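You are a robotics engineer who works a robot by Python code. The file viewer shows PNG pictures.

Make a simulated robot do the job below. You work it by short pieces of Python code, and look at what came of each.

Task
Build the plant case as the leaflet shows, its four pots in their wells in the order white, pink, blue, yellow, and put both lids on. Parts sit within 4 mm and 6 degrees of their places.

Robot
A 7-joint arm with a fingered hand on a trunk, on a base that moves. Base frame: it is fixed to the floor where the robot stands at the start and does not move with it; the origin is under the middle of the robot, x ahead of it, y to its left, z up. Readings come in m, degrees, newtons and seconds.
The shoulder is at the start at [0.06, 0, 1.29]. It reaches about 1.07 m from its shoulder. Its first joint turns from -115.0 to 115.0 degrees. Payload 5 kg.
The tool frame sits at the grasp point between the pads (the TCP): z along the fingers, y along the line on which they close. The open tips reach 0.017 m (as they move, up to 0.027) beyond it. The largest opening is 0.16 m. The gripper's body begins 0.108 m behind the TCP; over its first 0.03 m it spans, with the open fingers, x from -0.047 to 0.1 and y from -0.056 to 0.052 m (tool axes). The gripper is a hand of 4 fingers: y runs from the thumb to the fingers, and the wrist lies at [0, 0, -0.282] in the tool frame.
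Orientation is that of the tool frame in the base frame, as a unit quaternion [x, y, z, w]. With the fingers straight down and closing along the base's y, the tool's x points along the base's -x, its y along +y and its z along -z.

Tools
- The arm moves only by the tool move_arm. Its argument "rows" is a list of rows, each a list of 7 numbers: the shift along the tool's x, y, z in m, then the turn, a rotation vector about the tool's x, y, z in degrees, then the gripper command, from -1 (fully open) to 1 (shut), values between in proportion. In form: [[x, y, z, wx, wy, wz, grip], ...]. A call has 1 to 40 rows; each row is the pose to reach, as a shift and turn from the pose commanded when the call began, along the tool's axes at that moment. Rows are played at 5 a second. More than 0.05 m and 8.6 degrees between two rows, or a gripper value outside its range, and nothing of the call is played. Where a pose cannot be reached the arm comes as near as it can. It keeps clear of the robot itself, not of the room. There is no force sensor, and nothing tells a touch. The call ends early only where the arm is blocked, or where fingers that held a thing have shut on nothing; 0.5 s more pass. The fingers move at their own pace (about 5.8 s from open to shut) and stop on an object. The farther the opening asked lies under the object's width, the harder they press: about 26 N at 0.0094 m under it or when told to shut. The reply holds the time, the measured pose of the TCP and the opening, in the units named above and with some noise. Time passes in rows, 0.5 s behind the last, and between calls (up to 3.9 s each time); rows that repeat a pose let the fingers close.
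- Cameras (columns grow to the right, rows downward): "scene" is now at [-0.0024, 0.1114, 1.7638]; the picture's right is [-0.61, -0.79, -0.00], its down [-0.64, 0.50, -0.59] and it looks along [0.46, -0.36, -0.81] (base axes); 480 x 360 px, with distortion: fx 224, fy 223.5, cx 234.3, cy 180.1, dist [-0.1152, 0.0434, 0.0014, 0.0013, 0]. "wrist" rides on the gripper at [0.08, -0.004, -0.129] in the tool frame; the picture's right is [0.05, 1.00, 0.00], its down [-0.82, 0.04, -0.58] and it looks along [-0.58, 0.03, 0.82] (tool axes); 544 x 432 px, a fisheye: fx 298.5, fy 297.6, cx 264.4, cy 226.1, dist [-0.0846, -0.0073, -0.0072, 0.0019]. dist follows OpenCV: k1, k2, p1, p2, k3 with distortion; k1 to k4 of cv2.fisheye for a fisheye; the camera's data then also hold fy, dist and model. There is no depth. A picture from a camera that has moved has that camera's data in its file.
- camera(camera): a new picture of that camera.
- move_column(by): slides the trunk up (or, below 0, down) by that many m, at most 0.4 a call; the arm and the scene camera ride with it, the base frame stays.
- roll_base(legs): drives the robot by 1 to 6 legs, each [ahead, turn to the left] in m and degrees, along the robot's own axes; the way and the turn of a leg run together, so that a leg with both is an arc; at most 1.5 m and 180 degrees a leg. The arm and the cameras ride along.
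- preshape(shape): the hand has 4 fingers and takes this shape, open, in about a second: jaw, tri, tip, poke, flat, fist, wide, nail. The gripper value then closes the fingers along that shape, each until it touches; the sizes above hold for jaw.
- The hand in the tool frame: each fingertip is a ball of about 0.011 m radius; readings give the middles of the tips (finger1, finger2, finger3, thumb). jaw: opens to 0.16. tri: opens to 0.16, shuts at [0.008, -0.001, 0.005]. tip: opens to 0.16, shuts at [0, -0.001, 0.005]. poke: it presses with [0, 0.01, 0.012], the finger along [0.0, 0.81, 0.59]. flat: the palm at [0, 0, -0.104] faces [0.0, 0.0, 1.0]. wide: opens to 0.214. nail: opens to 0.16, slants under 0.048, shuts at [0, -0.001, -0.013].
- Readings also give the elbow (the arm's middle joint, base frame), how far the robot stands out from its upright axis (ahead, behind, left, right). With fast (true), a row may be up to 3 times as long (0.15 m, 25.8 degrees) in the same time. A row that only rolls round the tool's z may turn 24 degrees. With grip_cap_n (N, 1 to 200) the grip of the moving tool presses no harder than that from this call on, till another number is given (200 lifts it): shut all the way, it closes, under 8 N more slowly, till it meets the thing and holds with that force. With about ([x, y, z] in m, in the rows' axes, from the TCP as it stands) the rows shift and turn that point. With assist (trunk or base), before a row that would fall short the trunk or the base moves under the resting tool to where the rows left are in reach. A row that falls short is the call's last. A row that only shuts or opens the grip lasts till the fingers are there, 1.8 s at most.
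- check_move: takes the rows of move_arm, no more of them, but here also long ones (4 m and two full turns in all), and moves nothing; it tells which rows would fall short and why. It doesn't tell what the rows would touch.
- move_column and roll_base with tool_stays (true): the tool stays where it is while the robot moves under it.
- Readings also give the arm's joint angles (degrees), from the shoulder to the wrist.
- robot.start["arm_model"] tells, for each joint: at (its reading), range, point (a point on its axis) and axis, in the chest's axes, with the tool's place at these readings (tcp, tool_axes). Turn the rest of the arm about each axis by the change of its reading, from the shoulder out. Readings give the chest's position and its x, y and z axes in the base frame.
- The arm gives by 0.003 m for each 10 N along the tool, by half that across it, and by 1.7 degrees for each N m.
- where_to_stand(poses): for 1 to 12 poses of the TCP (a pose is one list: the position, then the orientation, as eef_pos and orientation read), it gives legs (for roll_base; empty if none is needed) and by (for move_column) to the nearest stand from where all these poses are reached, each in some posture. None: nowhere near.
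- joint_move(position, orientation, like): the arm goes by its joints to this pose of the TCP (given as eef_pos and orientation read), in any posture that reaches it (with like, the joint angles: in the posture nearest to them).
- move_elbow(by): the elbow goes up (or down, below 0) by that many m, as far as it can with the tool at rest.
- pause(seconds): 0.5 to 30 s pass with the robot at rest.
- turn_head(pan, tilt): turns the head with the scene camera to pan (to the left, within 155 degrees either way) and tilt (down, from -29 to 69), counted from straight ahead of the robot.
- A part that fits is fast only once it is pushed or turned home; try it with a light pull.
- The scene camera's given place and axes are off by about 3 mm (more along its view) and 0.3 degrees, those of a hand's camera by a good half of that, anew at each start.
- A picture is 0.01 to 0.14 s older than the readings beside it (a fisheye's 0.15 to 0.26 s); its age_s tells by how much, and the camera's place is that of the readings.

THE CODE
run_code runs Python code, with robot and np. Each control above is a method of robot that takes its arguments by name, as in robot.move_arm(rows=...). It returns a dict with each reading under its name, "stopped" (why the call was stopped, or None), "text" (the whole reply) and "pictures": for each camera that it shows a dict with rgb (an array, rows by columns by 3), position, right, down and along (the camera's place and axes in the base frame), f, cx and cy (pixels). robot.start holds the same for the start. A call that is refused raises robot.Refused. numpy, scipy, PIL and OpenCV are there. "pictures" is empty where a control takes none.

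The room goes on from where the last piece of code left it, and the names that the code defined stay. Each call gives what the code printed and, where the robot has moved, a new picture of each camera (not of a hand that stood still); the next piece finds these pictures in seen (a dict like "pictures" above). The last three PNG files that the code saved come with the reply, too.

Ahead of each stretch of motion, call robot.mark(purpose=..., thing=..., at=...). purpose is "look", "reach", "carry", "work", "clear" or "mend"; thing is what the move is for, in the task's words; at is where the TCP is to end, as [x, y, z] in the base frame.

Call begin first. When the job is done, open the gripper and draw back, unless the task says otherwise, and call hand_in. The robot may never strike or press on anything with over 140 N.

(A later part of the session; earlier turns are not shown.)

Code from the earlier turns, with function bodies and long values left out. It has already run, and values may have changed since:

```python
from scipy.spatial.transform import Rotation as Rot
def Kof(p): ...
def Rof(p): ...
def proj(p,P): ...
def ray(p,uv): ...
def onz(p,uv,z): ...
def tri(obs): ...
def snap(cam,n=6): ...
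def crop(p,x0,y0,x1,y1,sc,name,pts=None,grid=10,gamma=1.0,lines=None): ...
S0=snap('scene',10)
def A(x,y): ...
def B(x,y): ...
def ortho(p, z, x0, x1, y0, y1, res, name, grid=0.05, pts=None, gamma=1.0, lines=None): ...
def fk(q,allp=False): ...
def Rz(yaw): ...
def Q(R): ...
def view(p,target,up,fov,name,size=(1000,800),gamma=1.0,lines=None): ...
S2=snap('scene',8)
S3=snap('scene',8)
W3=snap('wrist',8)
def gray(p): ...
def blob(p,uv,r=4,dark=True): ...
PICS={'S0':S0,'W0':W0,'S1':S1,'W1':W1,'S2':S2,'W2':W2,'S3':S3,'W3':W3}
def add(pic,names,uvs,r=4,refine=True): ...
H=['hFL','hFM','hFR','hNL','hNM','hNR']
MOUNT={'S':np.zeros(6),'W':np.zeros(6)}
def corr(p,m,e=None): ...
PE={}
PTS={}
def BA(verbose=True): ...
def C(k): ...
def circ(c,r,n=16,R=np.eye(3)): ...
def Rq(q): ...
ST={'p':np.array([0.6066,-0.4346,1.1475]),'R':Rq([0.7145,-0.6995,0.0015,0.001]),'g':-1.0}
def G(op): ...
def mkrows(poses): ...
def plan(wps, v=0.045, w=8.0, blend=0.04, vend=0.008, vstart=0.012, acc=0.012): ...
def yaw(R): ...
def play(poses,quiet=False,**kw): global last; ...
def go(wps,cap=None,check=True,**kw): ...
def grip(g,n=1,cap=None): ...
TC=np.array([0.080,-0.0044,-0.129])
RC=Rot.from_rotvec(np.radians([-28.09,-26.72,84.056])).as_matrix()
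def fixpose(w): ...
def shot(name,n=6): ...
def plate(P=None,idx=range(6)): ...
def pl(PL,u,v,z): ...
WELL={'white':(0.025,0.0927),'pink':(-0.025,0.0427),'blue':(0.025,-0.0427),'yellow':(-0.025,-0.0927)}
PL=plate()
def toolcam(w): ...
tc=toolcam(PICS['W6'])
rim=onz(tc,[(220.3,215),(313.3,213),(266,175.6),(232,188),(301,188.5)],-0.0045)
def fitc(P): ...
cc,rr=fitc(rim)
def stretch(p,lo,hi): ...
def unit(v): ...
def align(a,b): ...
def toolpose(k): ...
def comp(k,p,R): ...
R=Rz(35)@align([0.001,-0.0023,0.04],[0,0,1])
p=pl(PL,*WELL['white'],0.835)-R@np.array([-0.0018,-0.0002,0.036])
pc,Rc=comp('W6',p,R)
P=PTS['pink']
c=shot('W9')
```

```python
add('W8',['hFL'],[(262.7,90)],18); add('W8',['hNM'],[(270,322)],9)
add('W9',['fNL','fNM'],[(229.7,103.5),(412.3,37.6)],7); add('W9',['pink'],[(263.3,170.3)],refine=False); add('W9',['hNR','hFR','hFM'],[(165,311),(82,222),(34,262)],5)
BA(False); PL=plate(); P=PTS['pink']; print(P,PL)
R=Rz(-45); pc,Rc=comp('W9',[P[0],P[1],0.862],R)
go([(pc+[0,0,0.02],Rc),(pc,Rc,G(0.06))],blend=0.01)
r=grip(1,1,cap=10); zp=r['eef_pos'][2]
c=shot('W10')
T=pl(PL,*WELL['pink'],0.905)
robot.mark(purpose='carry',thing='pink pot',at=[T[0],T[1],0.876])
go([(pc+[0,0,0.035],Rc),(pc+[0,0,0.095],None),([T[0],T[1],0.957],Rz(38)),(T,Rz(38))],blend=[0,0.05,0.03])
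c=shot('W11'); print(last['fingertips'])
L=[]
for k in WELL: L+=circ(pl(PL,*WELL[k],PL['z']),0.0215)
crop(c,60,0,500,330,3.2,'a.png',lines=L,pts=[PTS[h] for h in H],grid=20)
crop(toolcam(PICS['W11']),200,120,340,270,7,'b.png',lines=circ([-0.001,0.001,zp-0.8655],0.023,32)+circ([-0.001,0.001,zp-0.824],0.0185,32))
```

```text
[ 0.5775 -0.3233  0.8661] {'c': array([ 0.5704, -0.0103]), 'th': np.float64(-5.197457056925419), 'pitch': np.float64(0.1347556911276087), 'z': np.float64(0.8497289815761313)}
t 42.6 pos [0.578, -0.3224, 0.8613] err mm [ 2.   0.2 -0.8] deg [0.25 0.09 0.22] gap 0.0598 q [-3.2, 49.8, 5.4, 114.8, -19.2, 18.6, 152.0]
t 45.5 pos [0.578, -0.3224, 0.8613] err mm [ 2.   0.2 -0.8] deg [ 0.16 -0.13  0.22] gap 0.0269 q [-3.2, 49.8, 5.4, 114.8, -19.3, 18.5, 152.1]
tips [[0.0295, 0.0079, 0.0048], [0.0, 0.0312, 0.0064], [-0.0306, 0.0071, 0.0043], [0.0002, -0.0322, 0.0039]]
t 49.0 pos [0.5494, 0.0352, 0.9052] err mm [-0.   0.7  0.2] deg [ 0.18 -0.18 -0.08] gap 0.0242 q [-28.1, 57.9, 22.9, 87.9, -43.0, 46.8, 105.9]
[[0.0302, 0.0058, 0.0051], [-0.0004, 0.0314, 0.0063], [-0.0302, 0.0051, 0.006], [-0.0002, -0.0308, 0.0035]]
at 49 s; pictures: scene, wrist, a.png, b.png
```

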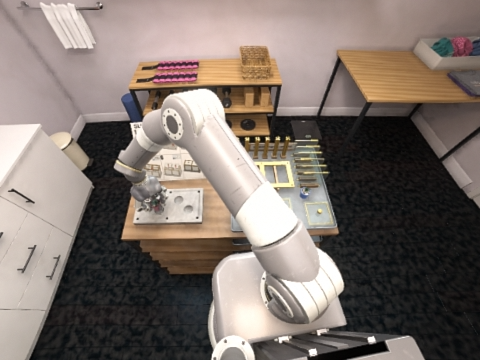

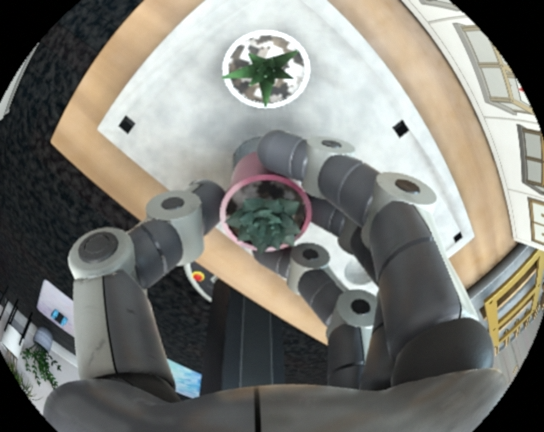

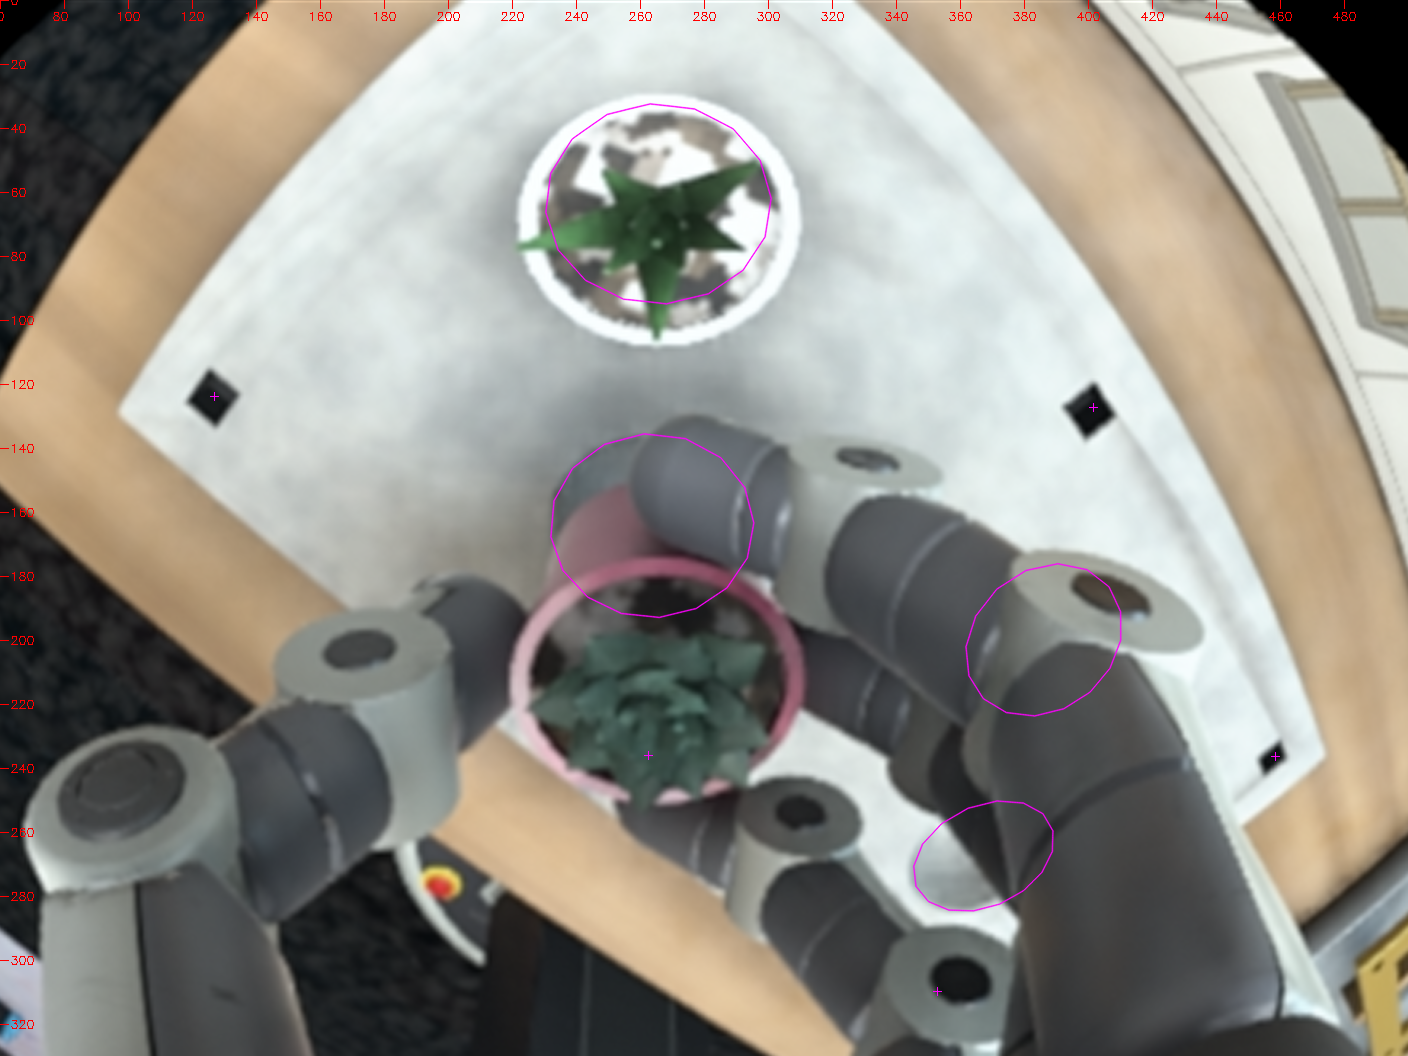

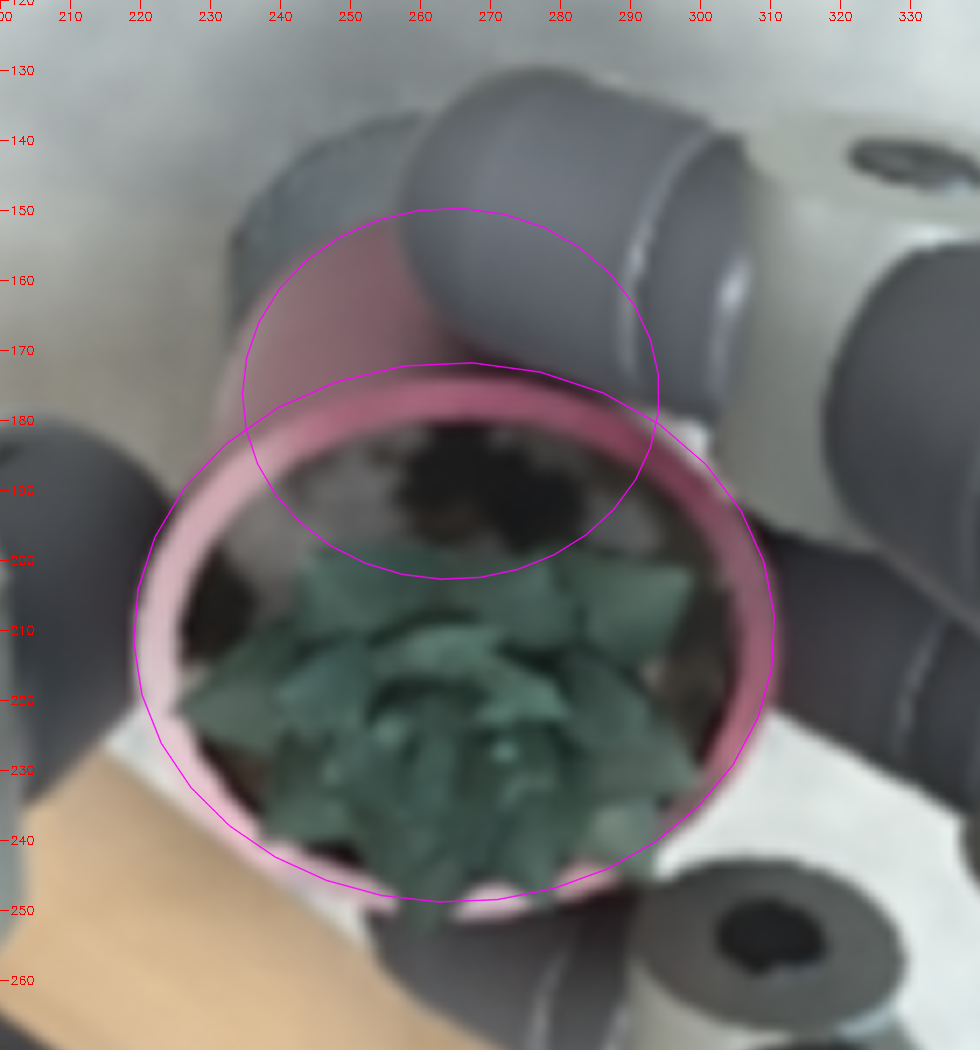

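```python
add('W11',['hNL','hFM'],[(126.5,124),(400.5,128.5)],13); BA(False); PL=plate(); print(PL)
R=Rz(38)@align([0.0005,-0.001,0.04],[0,0,1]); p=pl(PL,*WELL['pink'],zp+0.0140-0.037)-R@np.array([-0.001,0.0002,0.037])
pc,Rc=comp('W11',p,R)
go([(pc+[0,0,0.018],Rc),(pc,Rc)],blend=0.01,vend=0.004,acc=0.004); print(last['fingertips'])
robot.mark(purpose='clear',thing='pink pot',at=list(ST['p']+[0,0,0.1]))
grip(G(0.062))
c=shot('W12'); crop(c,120,20,420,300,4,'a.png',lines=circ(pl(PL,*WELL['pink'],PL['z']),0.0215)+circ(pl(PL,*WELL['pink'],0.880),0.023),pts=[PTS[h] for h in H],grid=20)
c=shot('S4'); crop(c,225,125,345,235,10,'b.png')
crop(S2,380,195,480,305,10,'c.png')
```

```text
{'c': array([ 0.5702, -0.0104]), 'th': np.float64(-5.198877630908204), 'pitch': np.float64(0.1348123240224337), 'z': np.float64(0.8496725049252384)}
t 50.1 pos [0.5491, 0.037, 0.8751] err mm [-0.   1.5  0. ] deg [ 0.36  0.11 -0.11] gap 0.0239 q [-29.4, 61.9, 22.1, 85.0, -44.8, 47.2, 107.1]
[[0.0301, 0.005, 0.0049], [-0.0003, 0.0304, 0.0067], [-0.0305, 0.0044, 0.0067], [-0.0002, -0.0308, 0.0035]]
t 51.6 pos [0.5493, 0.037, 0.8752] err mm [0.2 1.5 0.1] deg [-0.14  0.18 -0.11] gap 0.0636 q [-29.7, 62.1, 21.9, 84.5, -44.9, 47.9, 106.9]
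tips [[0.0304, 0.0426, 0.006], [0.0003, 0.0433, 0.0076], [-0.0305, 0.0413, 0.0063], [0.001, -0.0433, 0.0041]]
at 52 s; pictures: scene, wrist, a.png, b.png, c.png
```

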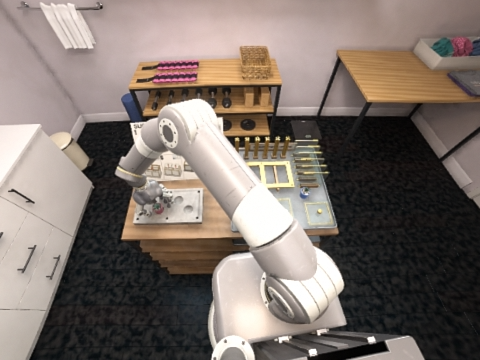

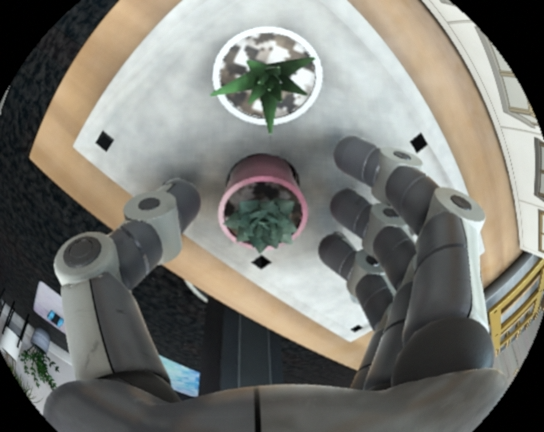

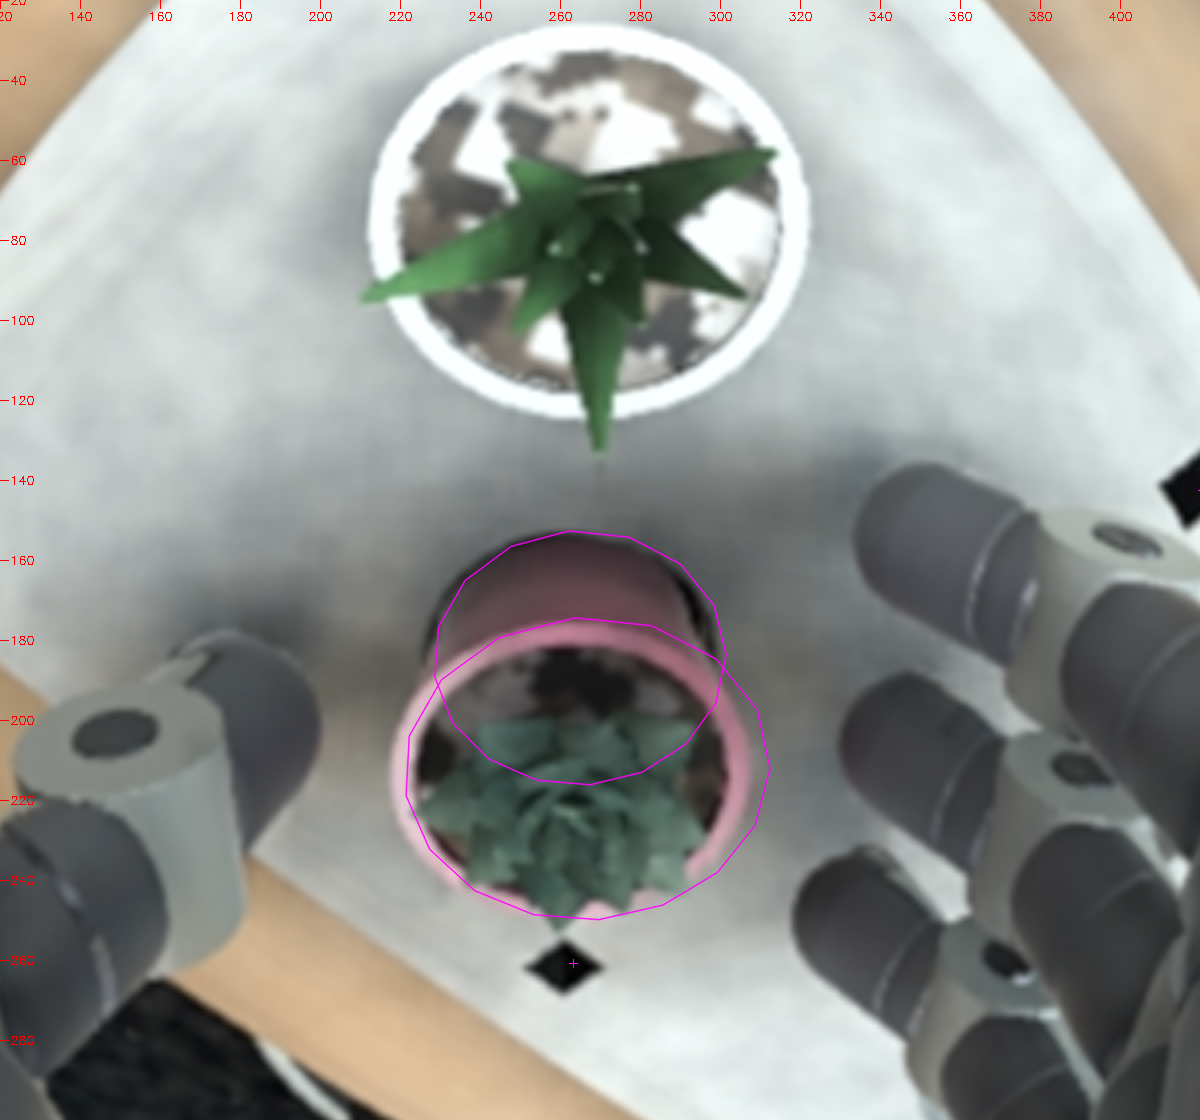

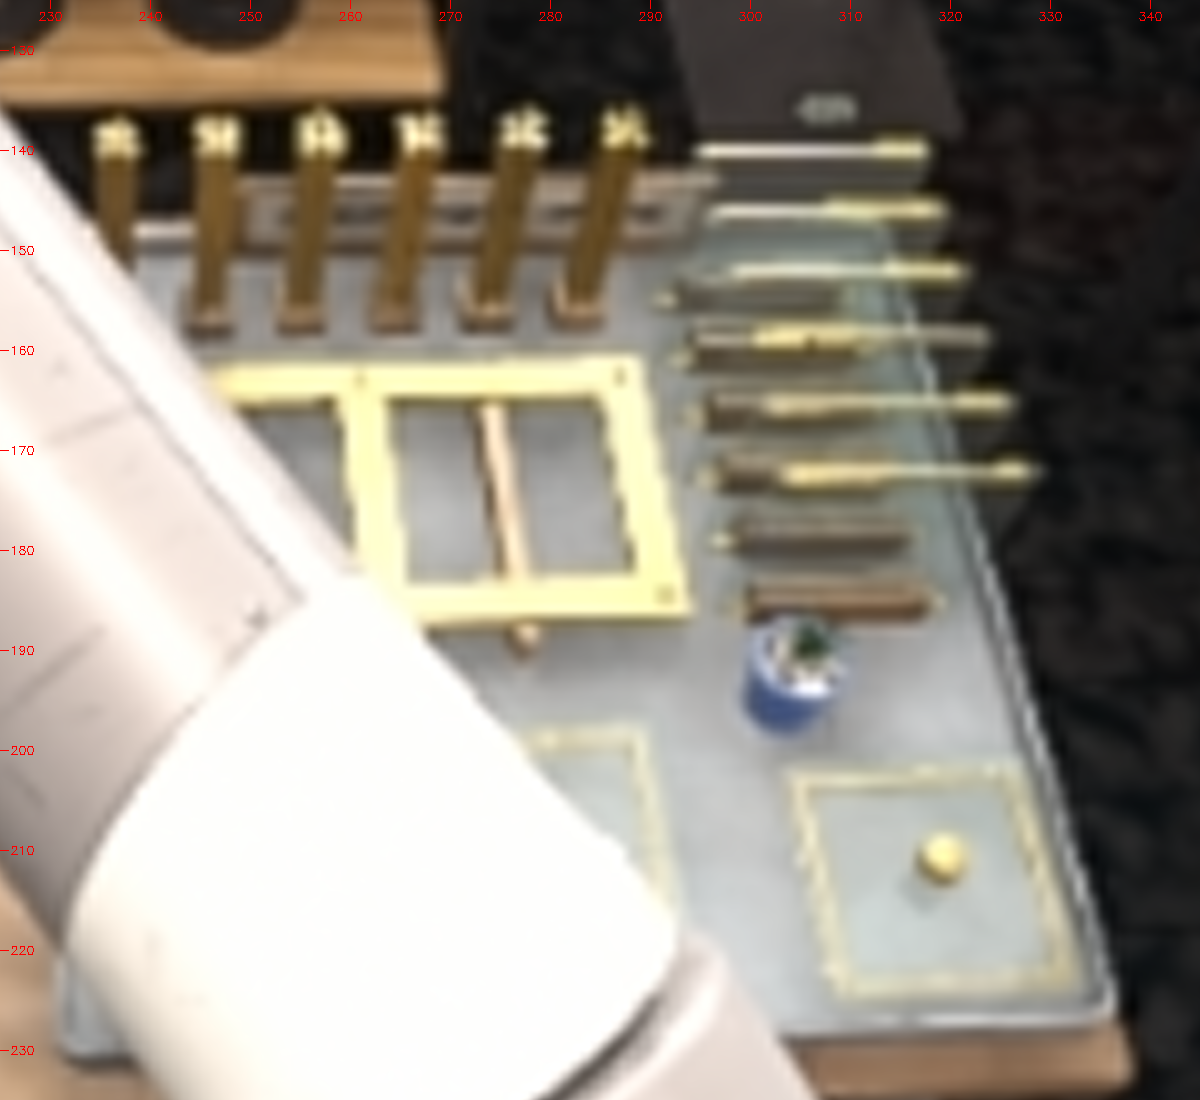

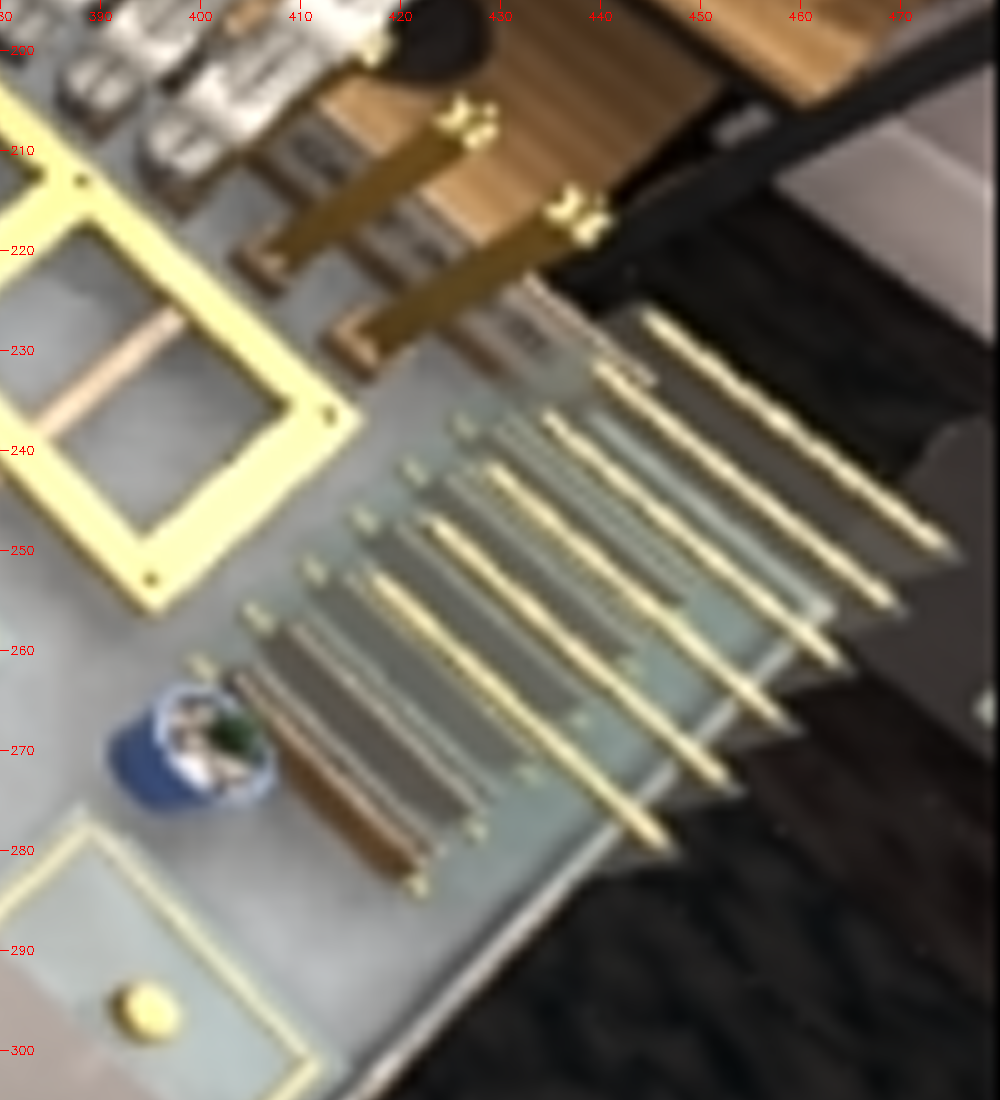

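```python
add('W12',['hNL','hFM','hNM'],[(104,141),(418.5,142),(261,262)],14); add('W12',['hNR'],[(356,329)],6)
add('S4',['fFR','fNR','fFM'],[(286.9,162.5),(291.5,184.3),(261,163)],refine=False); add('S4',['hNM','hNR','hFR'],proj(C('S3'),[PTS[h] for h in ['hNM','hNR','hFR']]),2)
for k,uv in [('S2',(401.3,269.3)),('W0',(232,346.5)),('S0',(278.3,142)),('S4',(305,191))]: add(k,['blue'],[uv],refine=False)
BA(False); PL=plate(); print(PL,PTS['blue'],PE['W12'],MOUNT['W'][:3]*1000,np.degrees(MOUNT['W'][3:]))
s4L=[(303.3,172.5),(301.5,165.5),(300,158.7),(298,152),(296,146),(294.5,140)]; s4R=[(328.5,172),(326.3,165),(324,158.5),(321.7,152),(319.7,146),(317.8,140)]
s0L=[(273,127),(268,123.3),(263.5,119.3),(259.3,115.5),(255.3,111.7),(251.2,108.2)]; s0R=[(289.3,119.7),(284.5,116),(280,112.2),(275.6,108.8),(271.2,105.2),(267.5,101.7)]
s2L=[(416.8,252.3),(422.7,246.6),(428.6,241.3),(434.2,236.2),(439.5,231.3),(444.3,226.3)]; s2R=[(446.5,279.7),(453,273.5),(458.8,267.5),(464.3,261.7),(469.7,255.8),(475,250.3)]
for i in range(6):
    a=tri([(C('S4'),s4L[i]),(C('S0'),s0L[i]),(C('S2'),s2L[i])]); b=tri([(C('S4'),s4R[i]),(C('S0'),s0R[i]),(C('S2'),s2R[i])]); print(a[0],b[0],np.abs(a[1]+b[1]).max())
print(onz(C('S2'),[(399.5,261),(422,284)],0.828))
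p4=[(236.7,139),(246.7,138.7),(257,138.6),(267,138.4),(277.3,138.2),(287.5,138)]; p0_=[(207.8,123.7),(215.7,120.5),(223.2,117.2),(231,114.2),(238.3,111.2),(245.5,108.3)]
for i in range(6): print(tri([(C('S4'),p4[i]),(C('S0'),p0_[i])]))
crop(S3,235,85,315,175,12,'a.png'); crop(S0,365,125,480,225,11,'b.png'); crop(W3,70,0,160,200,6,'c.png')
```

```text
{'c': array([ 0.5701, -0.0102]), 'th': np.float64(-5.180448767308107), 'pitch': np.float64(0.13486862675101038), 'z': np.float64(0.8499038729337324)} [ 0.5559 -0.6497  0.8656] [ 0.0006 -0.0007 -0.0001 -0.0011 -0.0008  0.0004] [ 0.4689  0.5015 -0.2283] [-0.0855  0.2821  0.2216]
[ 0.6001 -0.6318  0.9547] [ 0.587  -0.7465  0.9578] 0.4
[ 0.6436 -0.6368  0.95  ] [ 0.6292 -0.7522  0.9551] 0.2
[ 0.6851 -0.6418  0.9488] [ 0.6683 -0.7555  0.9556] 0.2
[ 0.7258 -0.6455  0.9488] [ 0.7091 -0.7596  0.9541] 0.2
[ 0.7639 -0.6479  0.9505] [ 0.7486 -0.7626  0.9548] 0.5
[ 0.8037 -0.651   0.9507] [ 0.7838 -0.7642  0.9596] 0.4
[[ 0.6098 -0.6371  0.828 ]
 [ 0.5982 -0.7455  0.828 ]]
(array([ 0.824 , -0.3592,  0.9715]), [array([0. , 0.1]), array([-0., -0.])])
(array([ 0.8192, -0.4077,  0.9722]), [array([0. , 0.1]), array([-0.1, -0.1])])
(array([ 0.8184, -0.4585,  0.969 ]), [array([-0. , -0.1]), array([0. , 0.1])])
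(array([ 0.8105, -0.5066,  0.972 ]), [array([0., 0.]), array([-0., -0.])])
(array([ 0.8096, -0.5586,  0.9687]), [array([0., 0.]), array([-0., -0.])])
(array([ 0.8074, -0.6104,  0.9666]), [array([-0., -0.]), array([0., 0.])])
at 52 s; pictures: a.png, b.png, c.png
```

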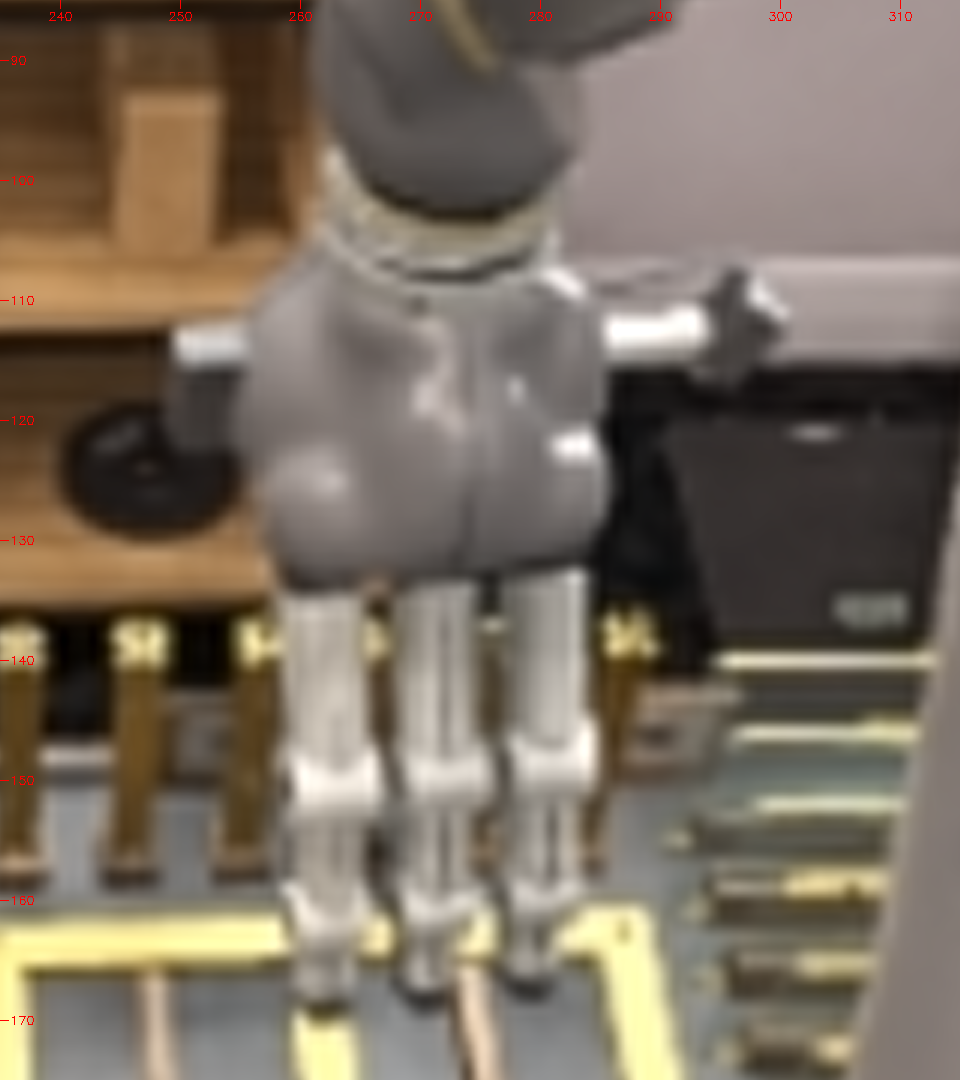

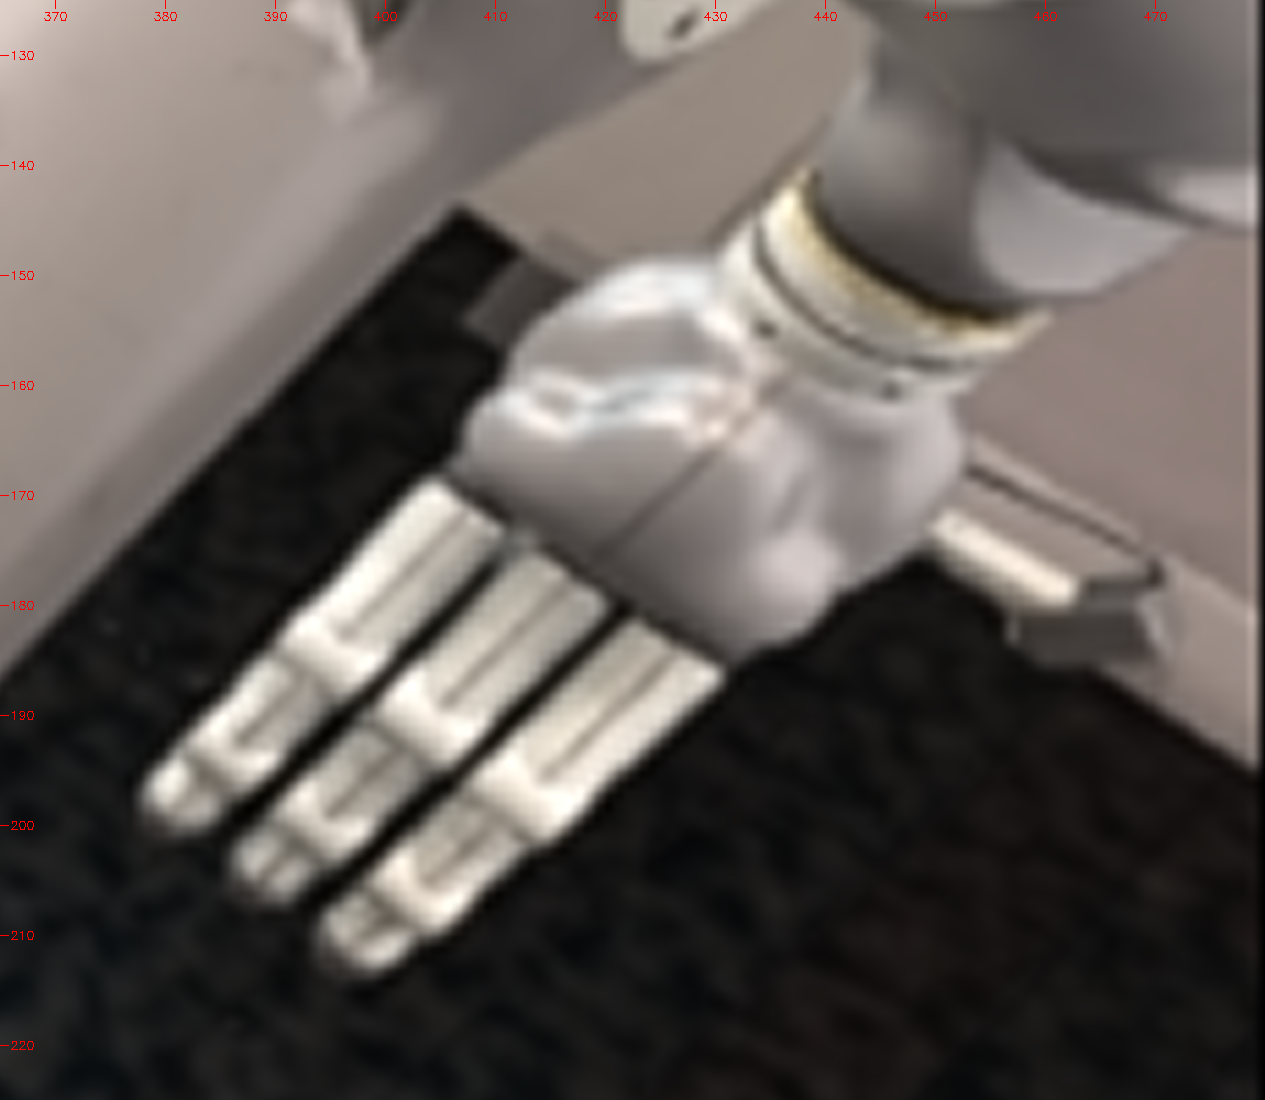

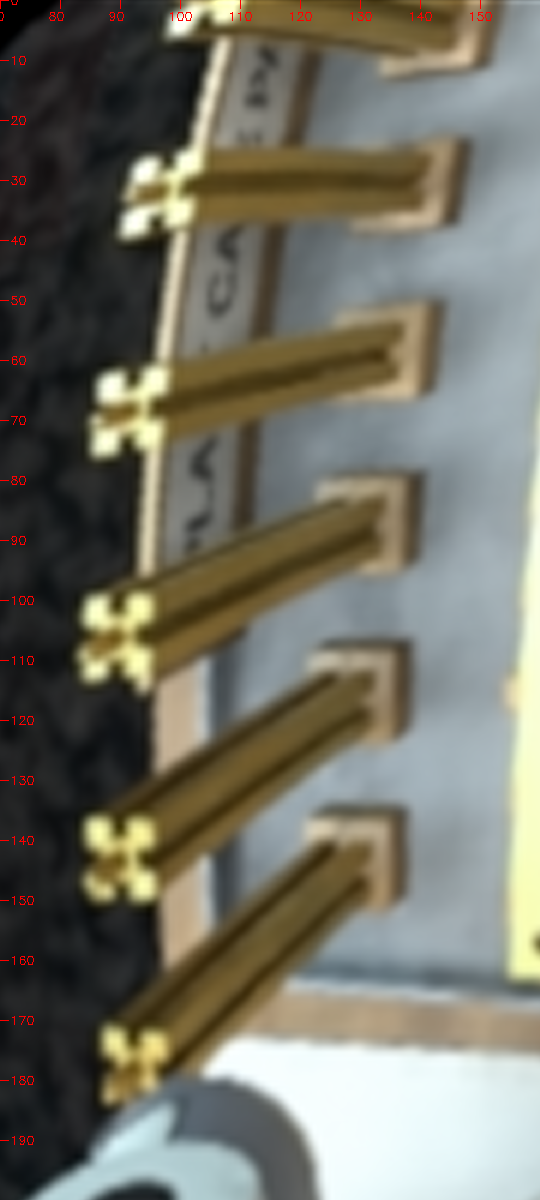

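```python
def Rt(axis,deg): return Rot.from_rotvec(np.radians(deg)*np.eye(3)['xyz'.index(axis)]).as_matrix()
P=PTS['blue']; Rb=Rz(-5.5)@Rt('y',5); print(Rb[:,2])
robot.mark(purpose='reach',thing='blue pot',at=[P[0],P[1],0.863])
go([(ST['p']+[0,0,0.12],None),([P[0]-0.02,P[1]+0.15,1.0],Rb),([P[0]-0.002,P[1],0.982],Rb)],blend=[0.035,0.08])
c=shot('W13'); crop(c,60,0,500,330,3.2,'a.png',lines=circ(P,0.023),pts=[PTS[h] for h in ['fNR','fNM','fFR']],grid=20)
ortho(c,0.828,0.5,0.72,-0.8,-0.57,0.0002,'b.png',grid=0.02)
```

```text
[ 0.0868 -0.0084 -0.9962]
t 56.1 pos [0.5565, -0.6482, 0.983] err mm [2.6 1.5 1. ] deg [ 0.34 -0.07  0.24] gap 0.0624 q [49.8, 36.6, 20.3, 115.6, -29.1, 31.0, 73.6]
at 56 s; pictures: scene, wrist, a.png, b.png
```

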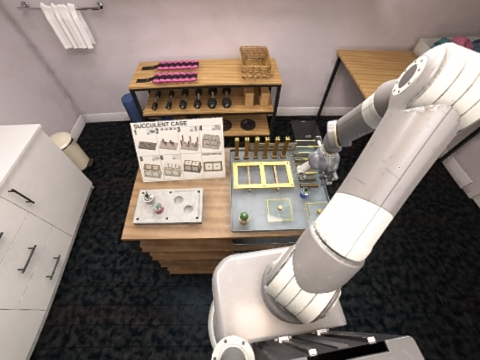

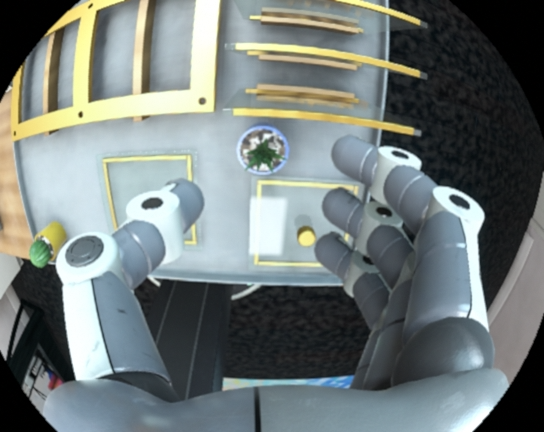

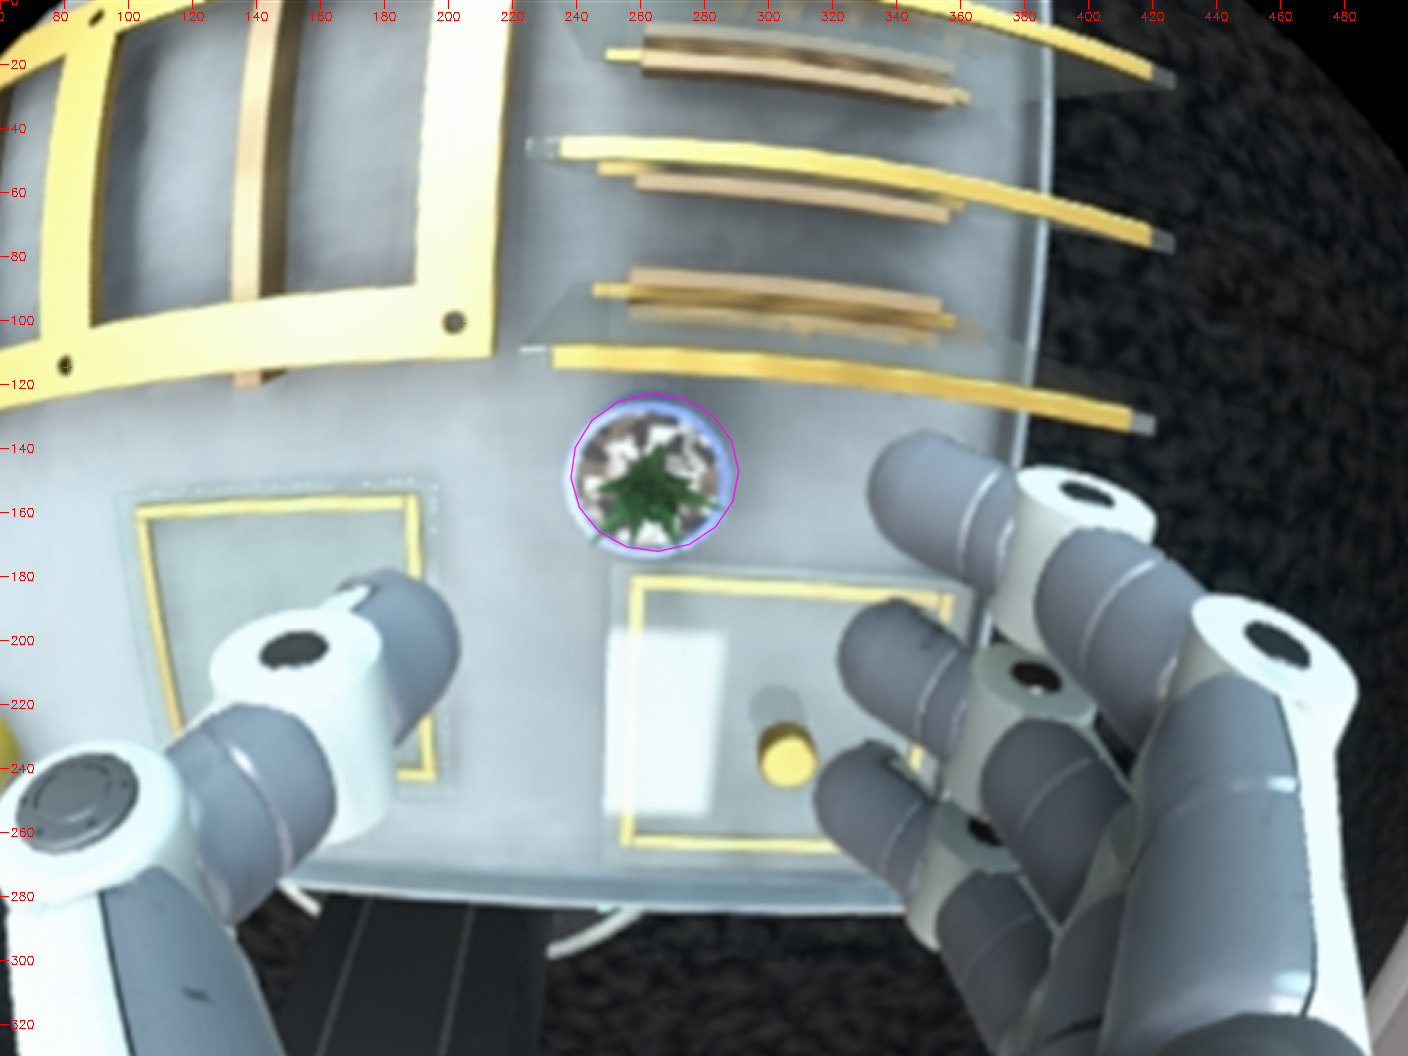

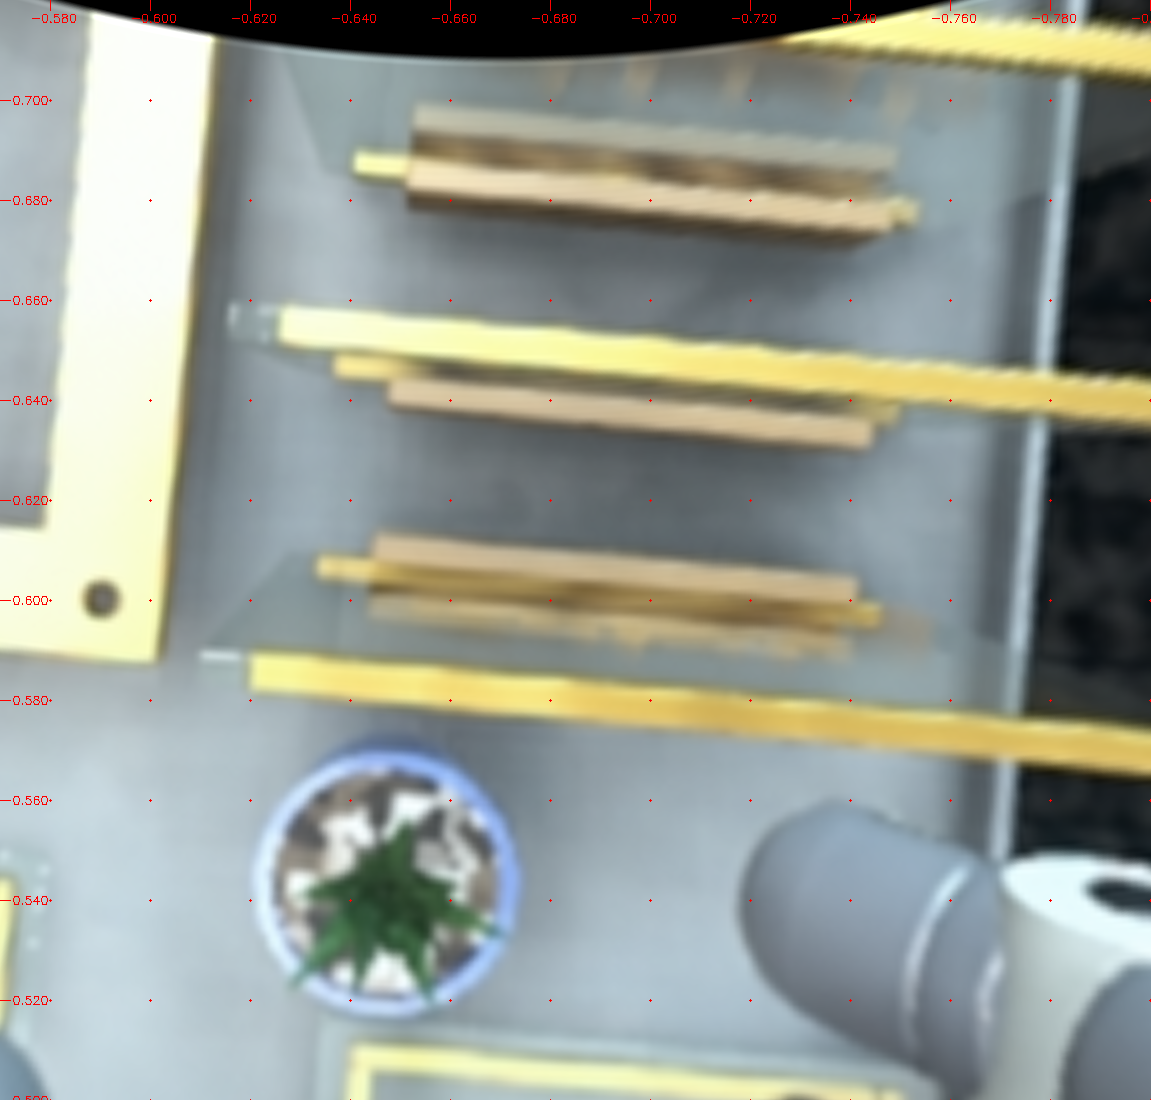

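```python
add('W13',['fNR','fNM'],[(202,100.7),(80.3,114.3)],6); add('W13',['fFM'],[(90.3,5.6)],4); add('W13',['blue'],[(263,150)],refine=False)
BA(False); PL=plate(); P=PTS['blue']; print(P,PL)
pc,Rc=comp('W13',[P[0]-0.0008,P[1],0.8625],Rb)
go([(pc+[-0.002,0,0.08],Rc),(pc,Rc,G(0.06))],blend=0.02,acc=0.008)
r=grip(1,1,cap=10); zp=r['eef_pos'][2]
c=shot('W14')
T=pl(PL,*WELL['blue'],0.905); Rp=Rz(38)@Rt('y',5)
robot.mark(purpose='carry',thing='blue pot',at=[T[0],T[1],0.876])
go([(pc+[-0.003,0,0.03],Rc),(pc+[-0.025,0.04,0.10],Rc),([T[0]-0.01,T[1]-0.01,0.962],Rp),(T,Rp)],blend=[0.015,0.04,0.03])
c=shot('W15'); print(last['fingertips'])
L=[]
for k in WELL: L+=circ(pl(PL,*WELL[k],PL['z']),0.0215)
crop(c,60,0,500,330,3.2,'a.png',lines=L,pts=[PTS[h] for h in H],grid=20)
Ri=Rt('y',-5)
crop(toolcam(PICS['W15']),200,120,340,270,7,'b.png',lines=circ(Ri@[-0.002,0.001,zp-0.8655],0.023,32,Ri)+circ(Ri@[-0.001,0.0,zp-0.824],0.0185,32,Ri))
crop(C('W14'),60,0,544,330,2.8,'c.png',grid=20)
```

```text
[ 0.5543 -0.6489  0.8675] {'c': array([ 0.57  , -0.0103]), 'th': np.float64(-5.174868520591667), 'pitch': np.float64(0.13480841062868815), 'z': np.float64(0.8503119854362651)}
t 57.7 pos [0.5526, -0.6504, 0.8618] err mm [ 1.5 -0.4  0.3] deg [-0.05 -0.17  0.12] gap 0.0611 q [41.4, 51.0, 10.1, 112.5, -29.0, 15.7, 81.8]
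t 61.0 pos [0.5524, -0.6501, 0.8619] err mm [ 1.3 -0.1  0.4] deg [ 0.08 -0.06  0.01] gap 0.0265 q [41.3, 51.0, 10.1, 112.5, -28.9, 15.6, 81.9]
tips [[0.0295, 0.0108, 0.0058], [0.0004, 0.0313, 0.0061], [-0.0298, 0.0044, 0.0059], [-0.0001, -0.0328, 0.0039]]
t 65.1 pos [0.5893, -0.0553, 0.9041] err mm [-1.8 -0.2 -0.9] deg [ 0.12 -0.05 -0.04] gap 0.0247 q [-20.4, 52.6, 18.6, 99.0, -39.3, 32.6, 103.3]
[[0.0294, 0.0101, 0.0062], [0.0004, 0.0313, 0.0061], [-0.0303, 0.0006, 0.004], [0.0001, -0.031, 0.0037]]
at 65 s; pictures: scene, wrist, a.png, b.png, c.png
```

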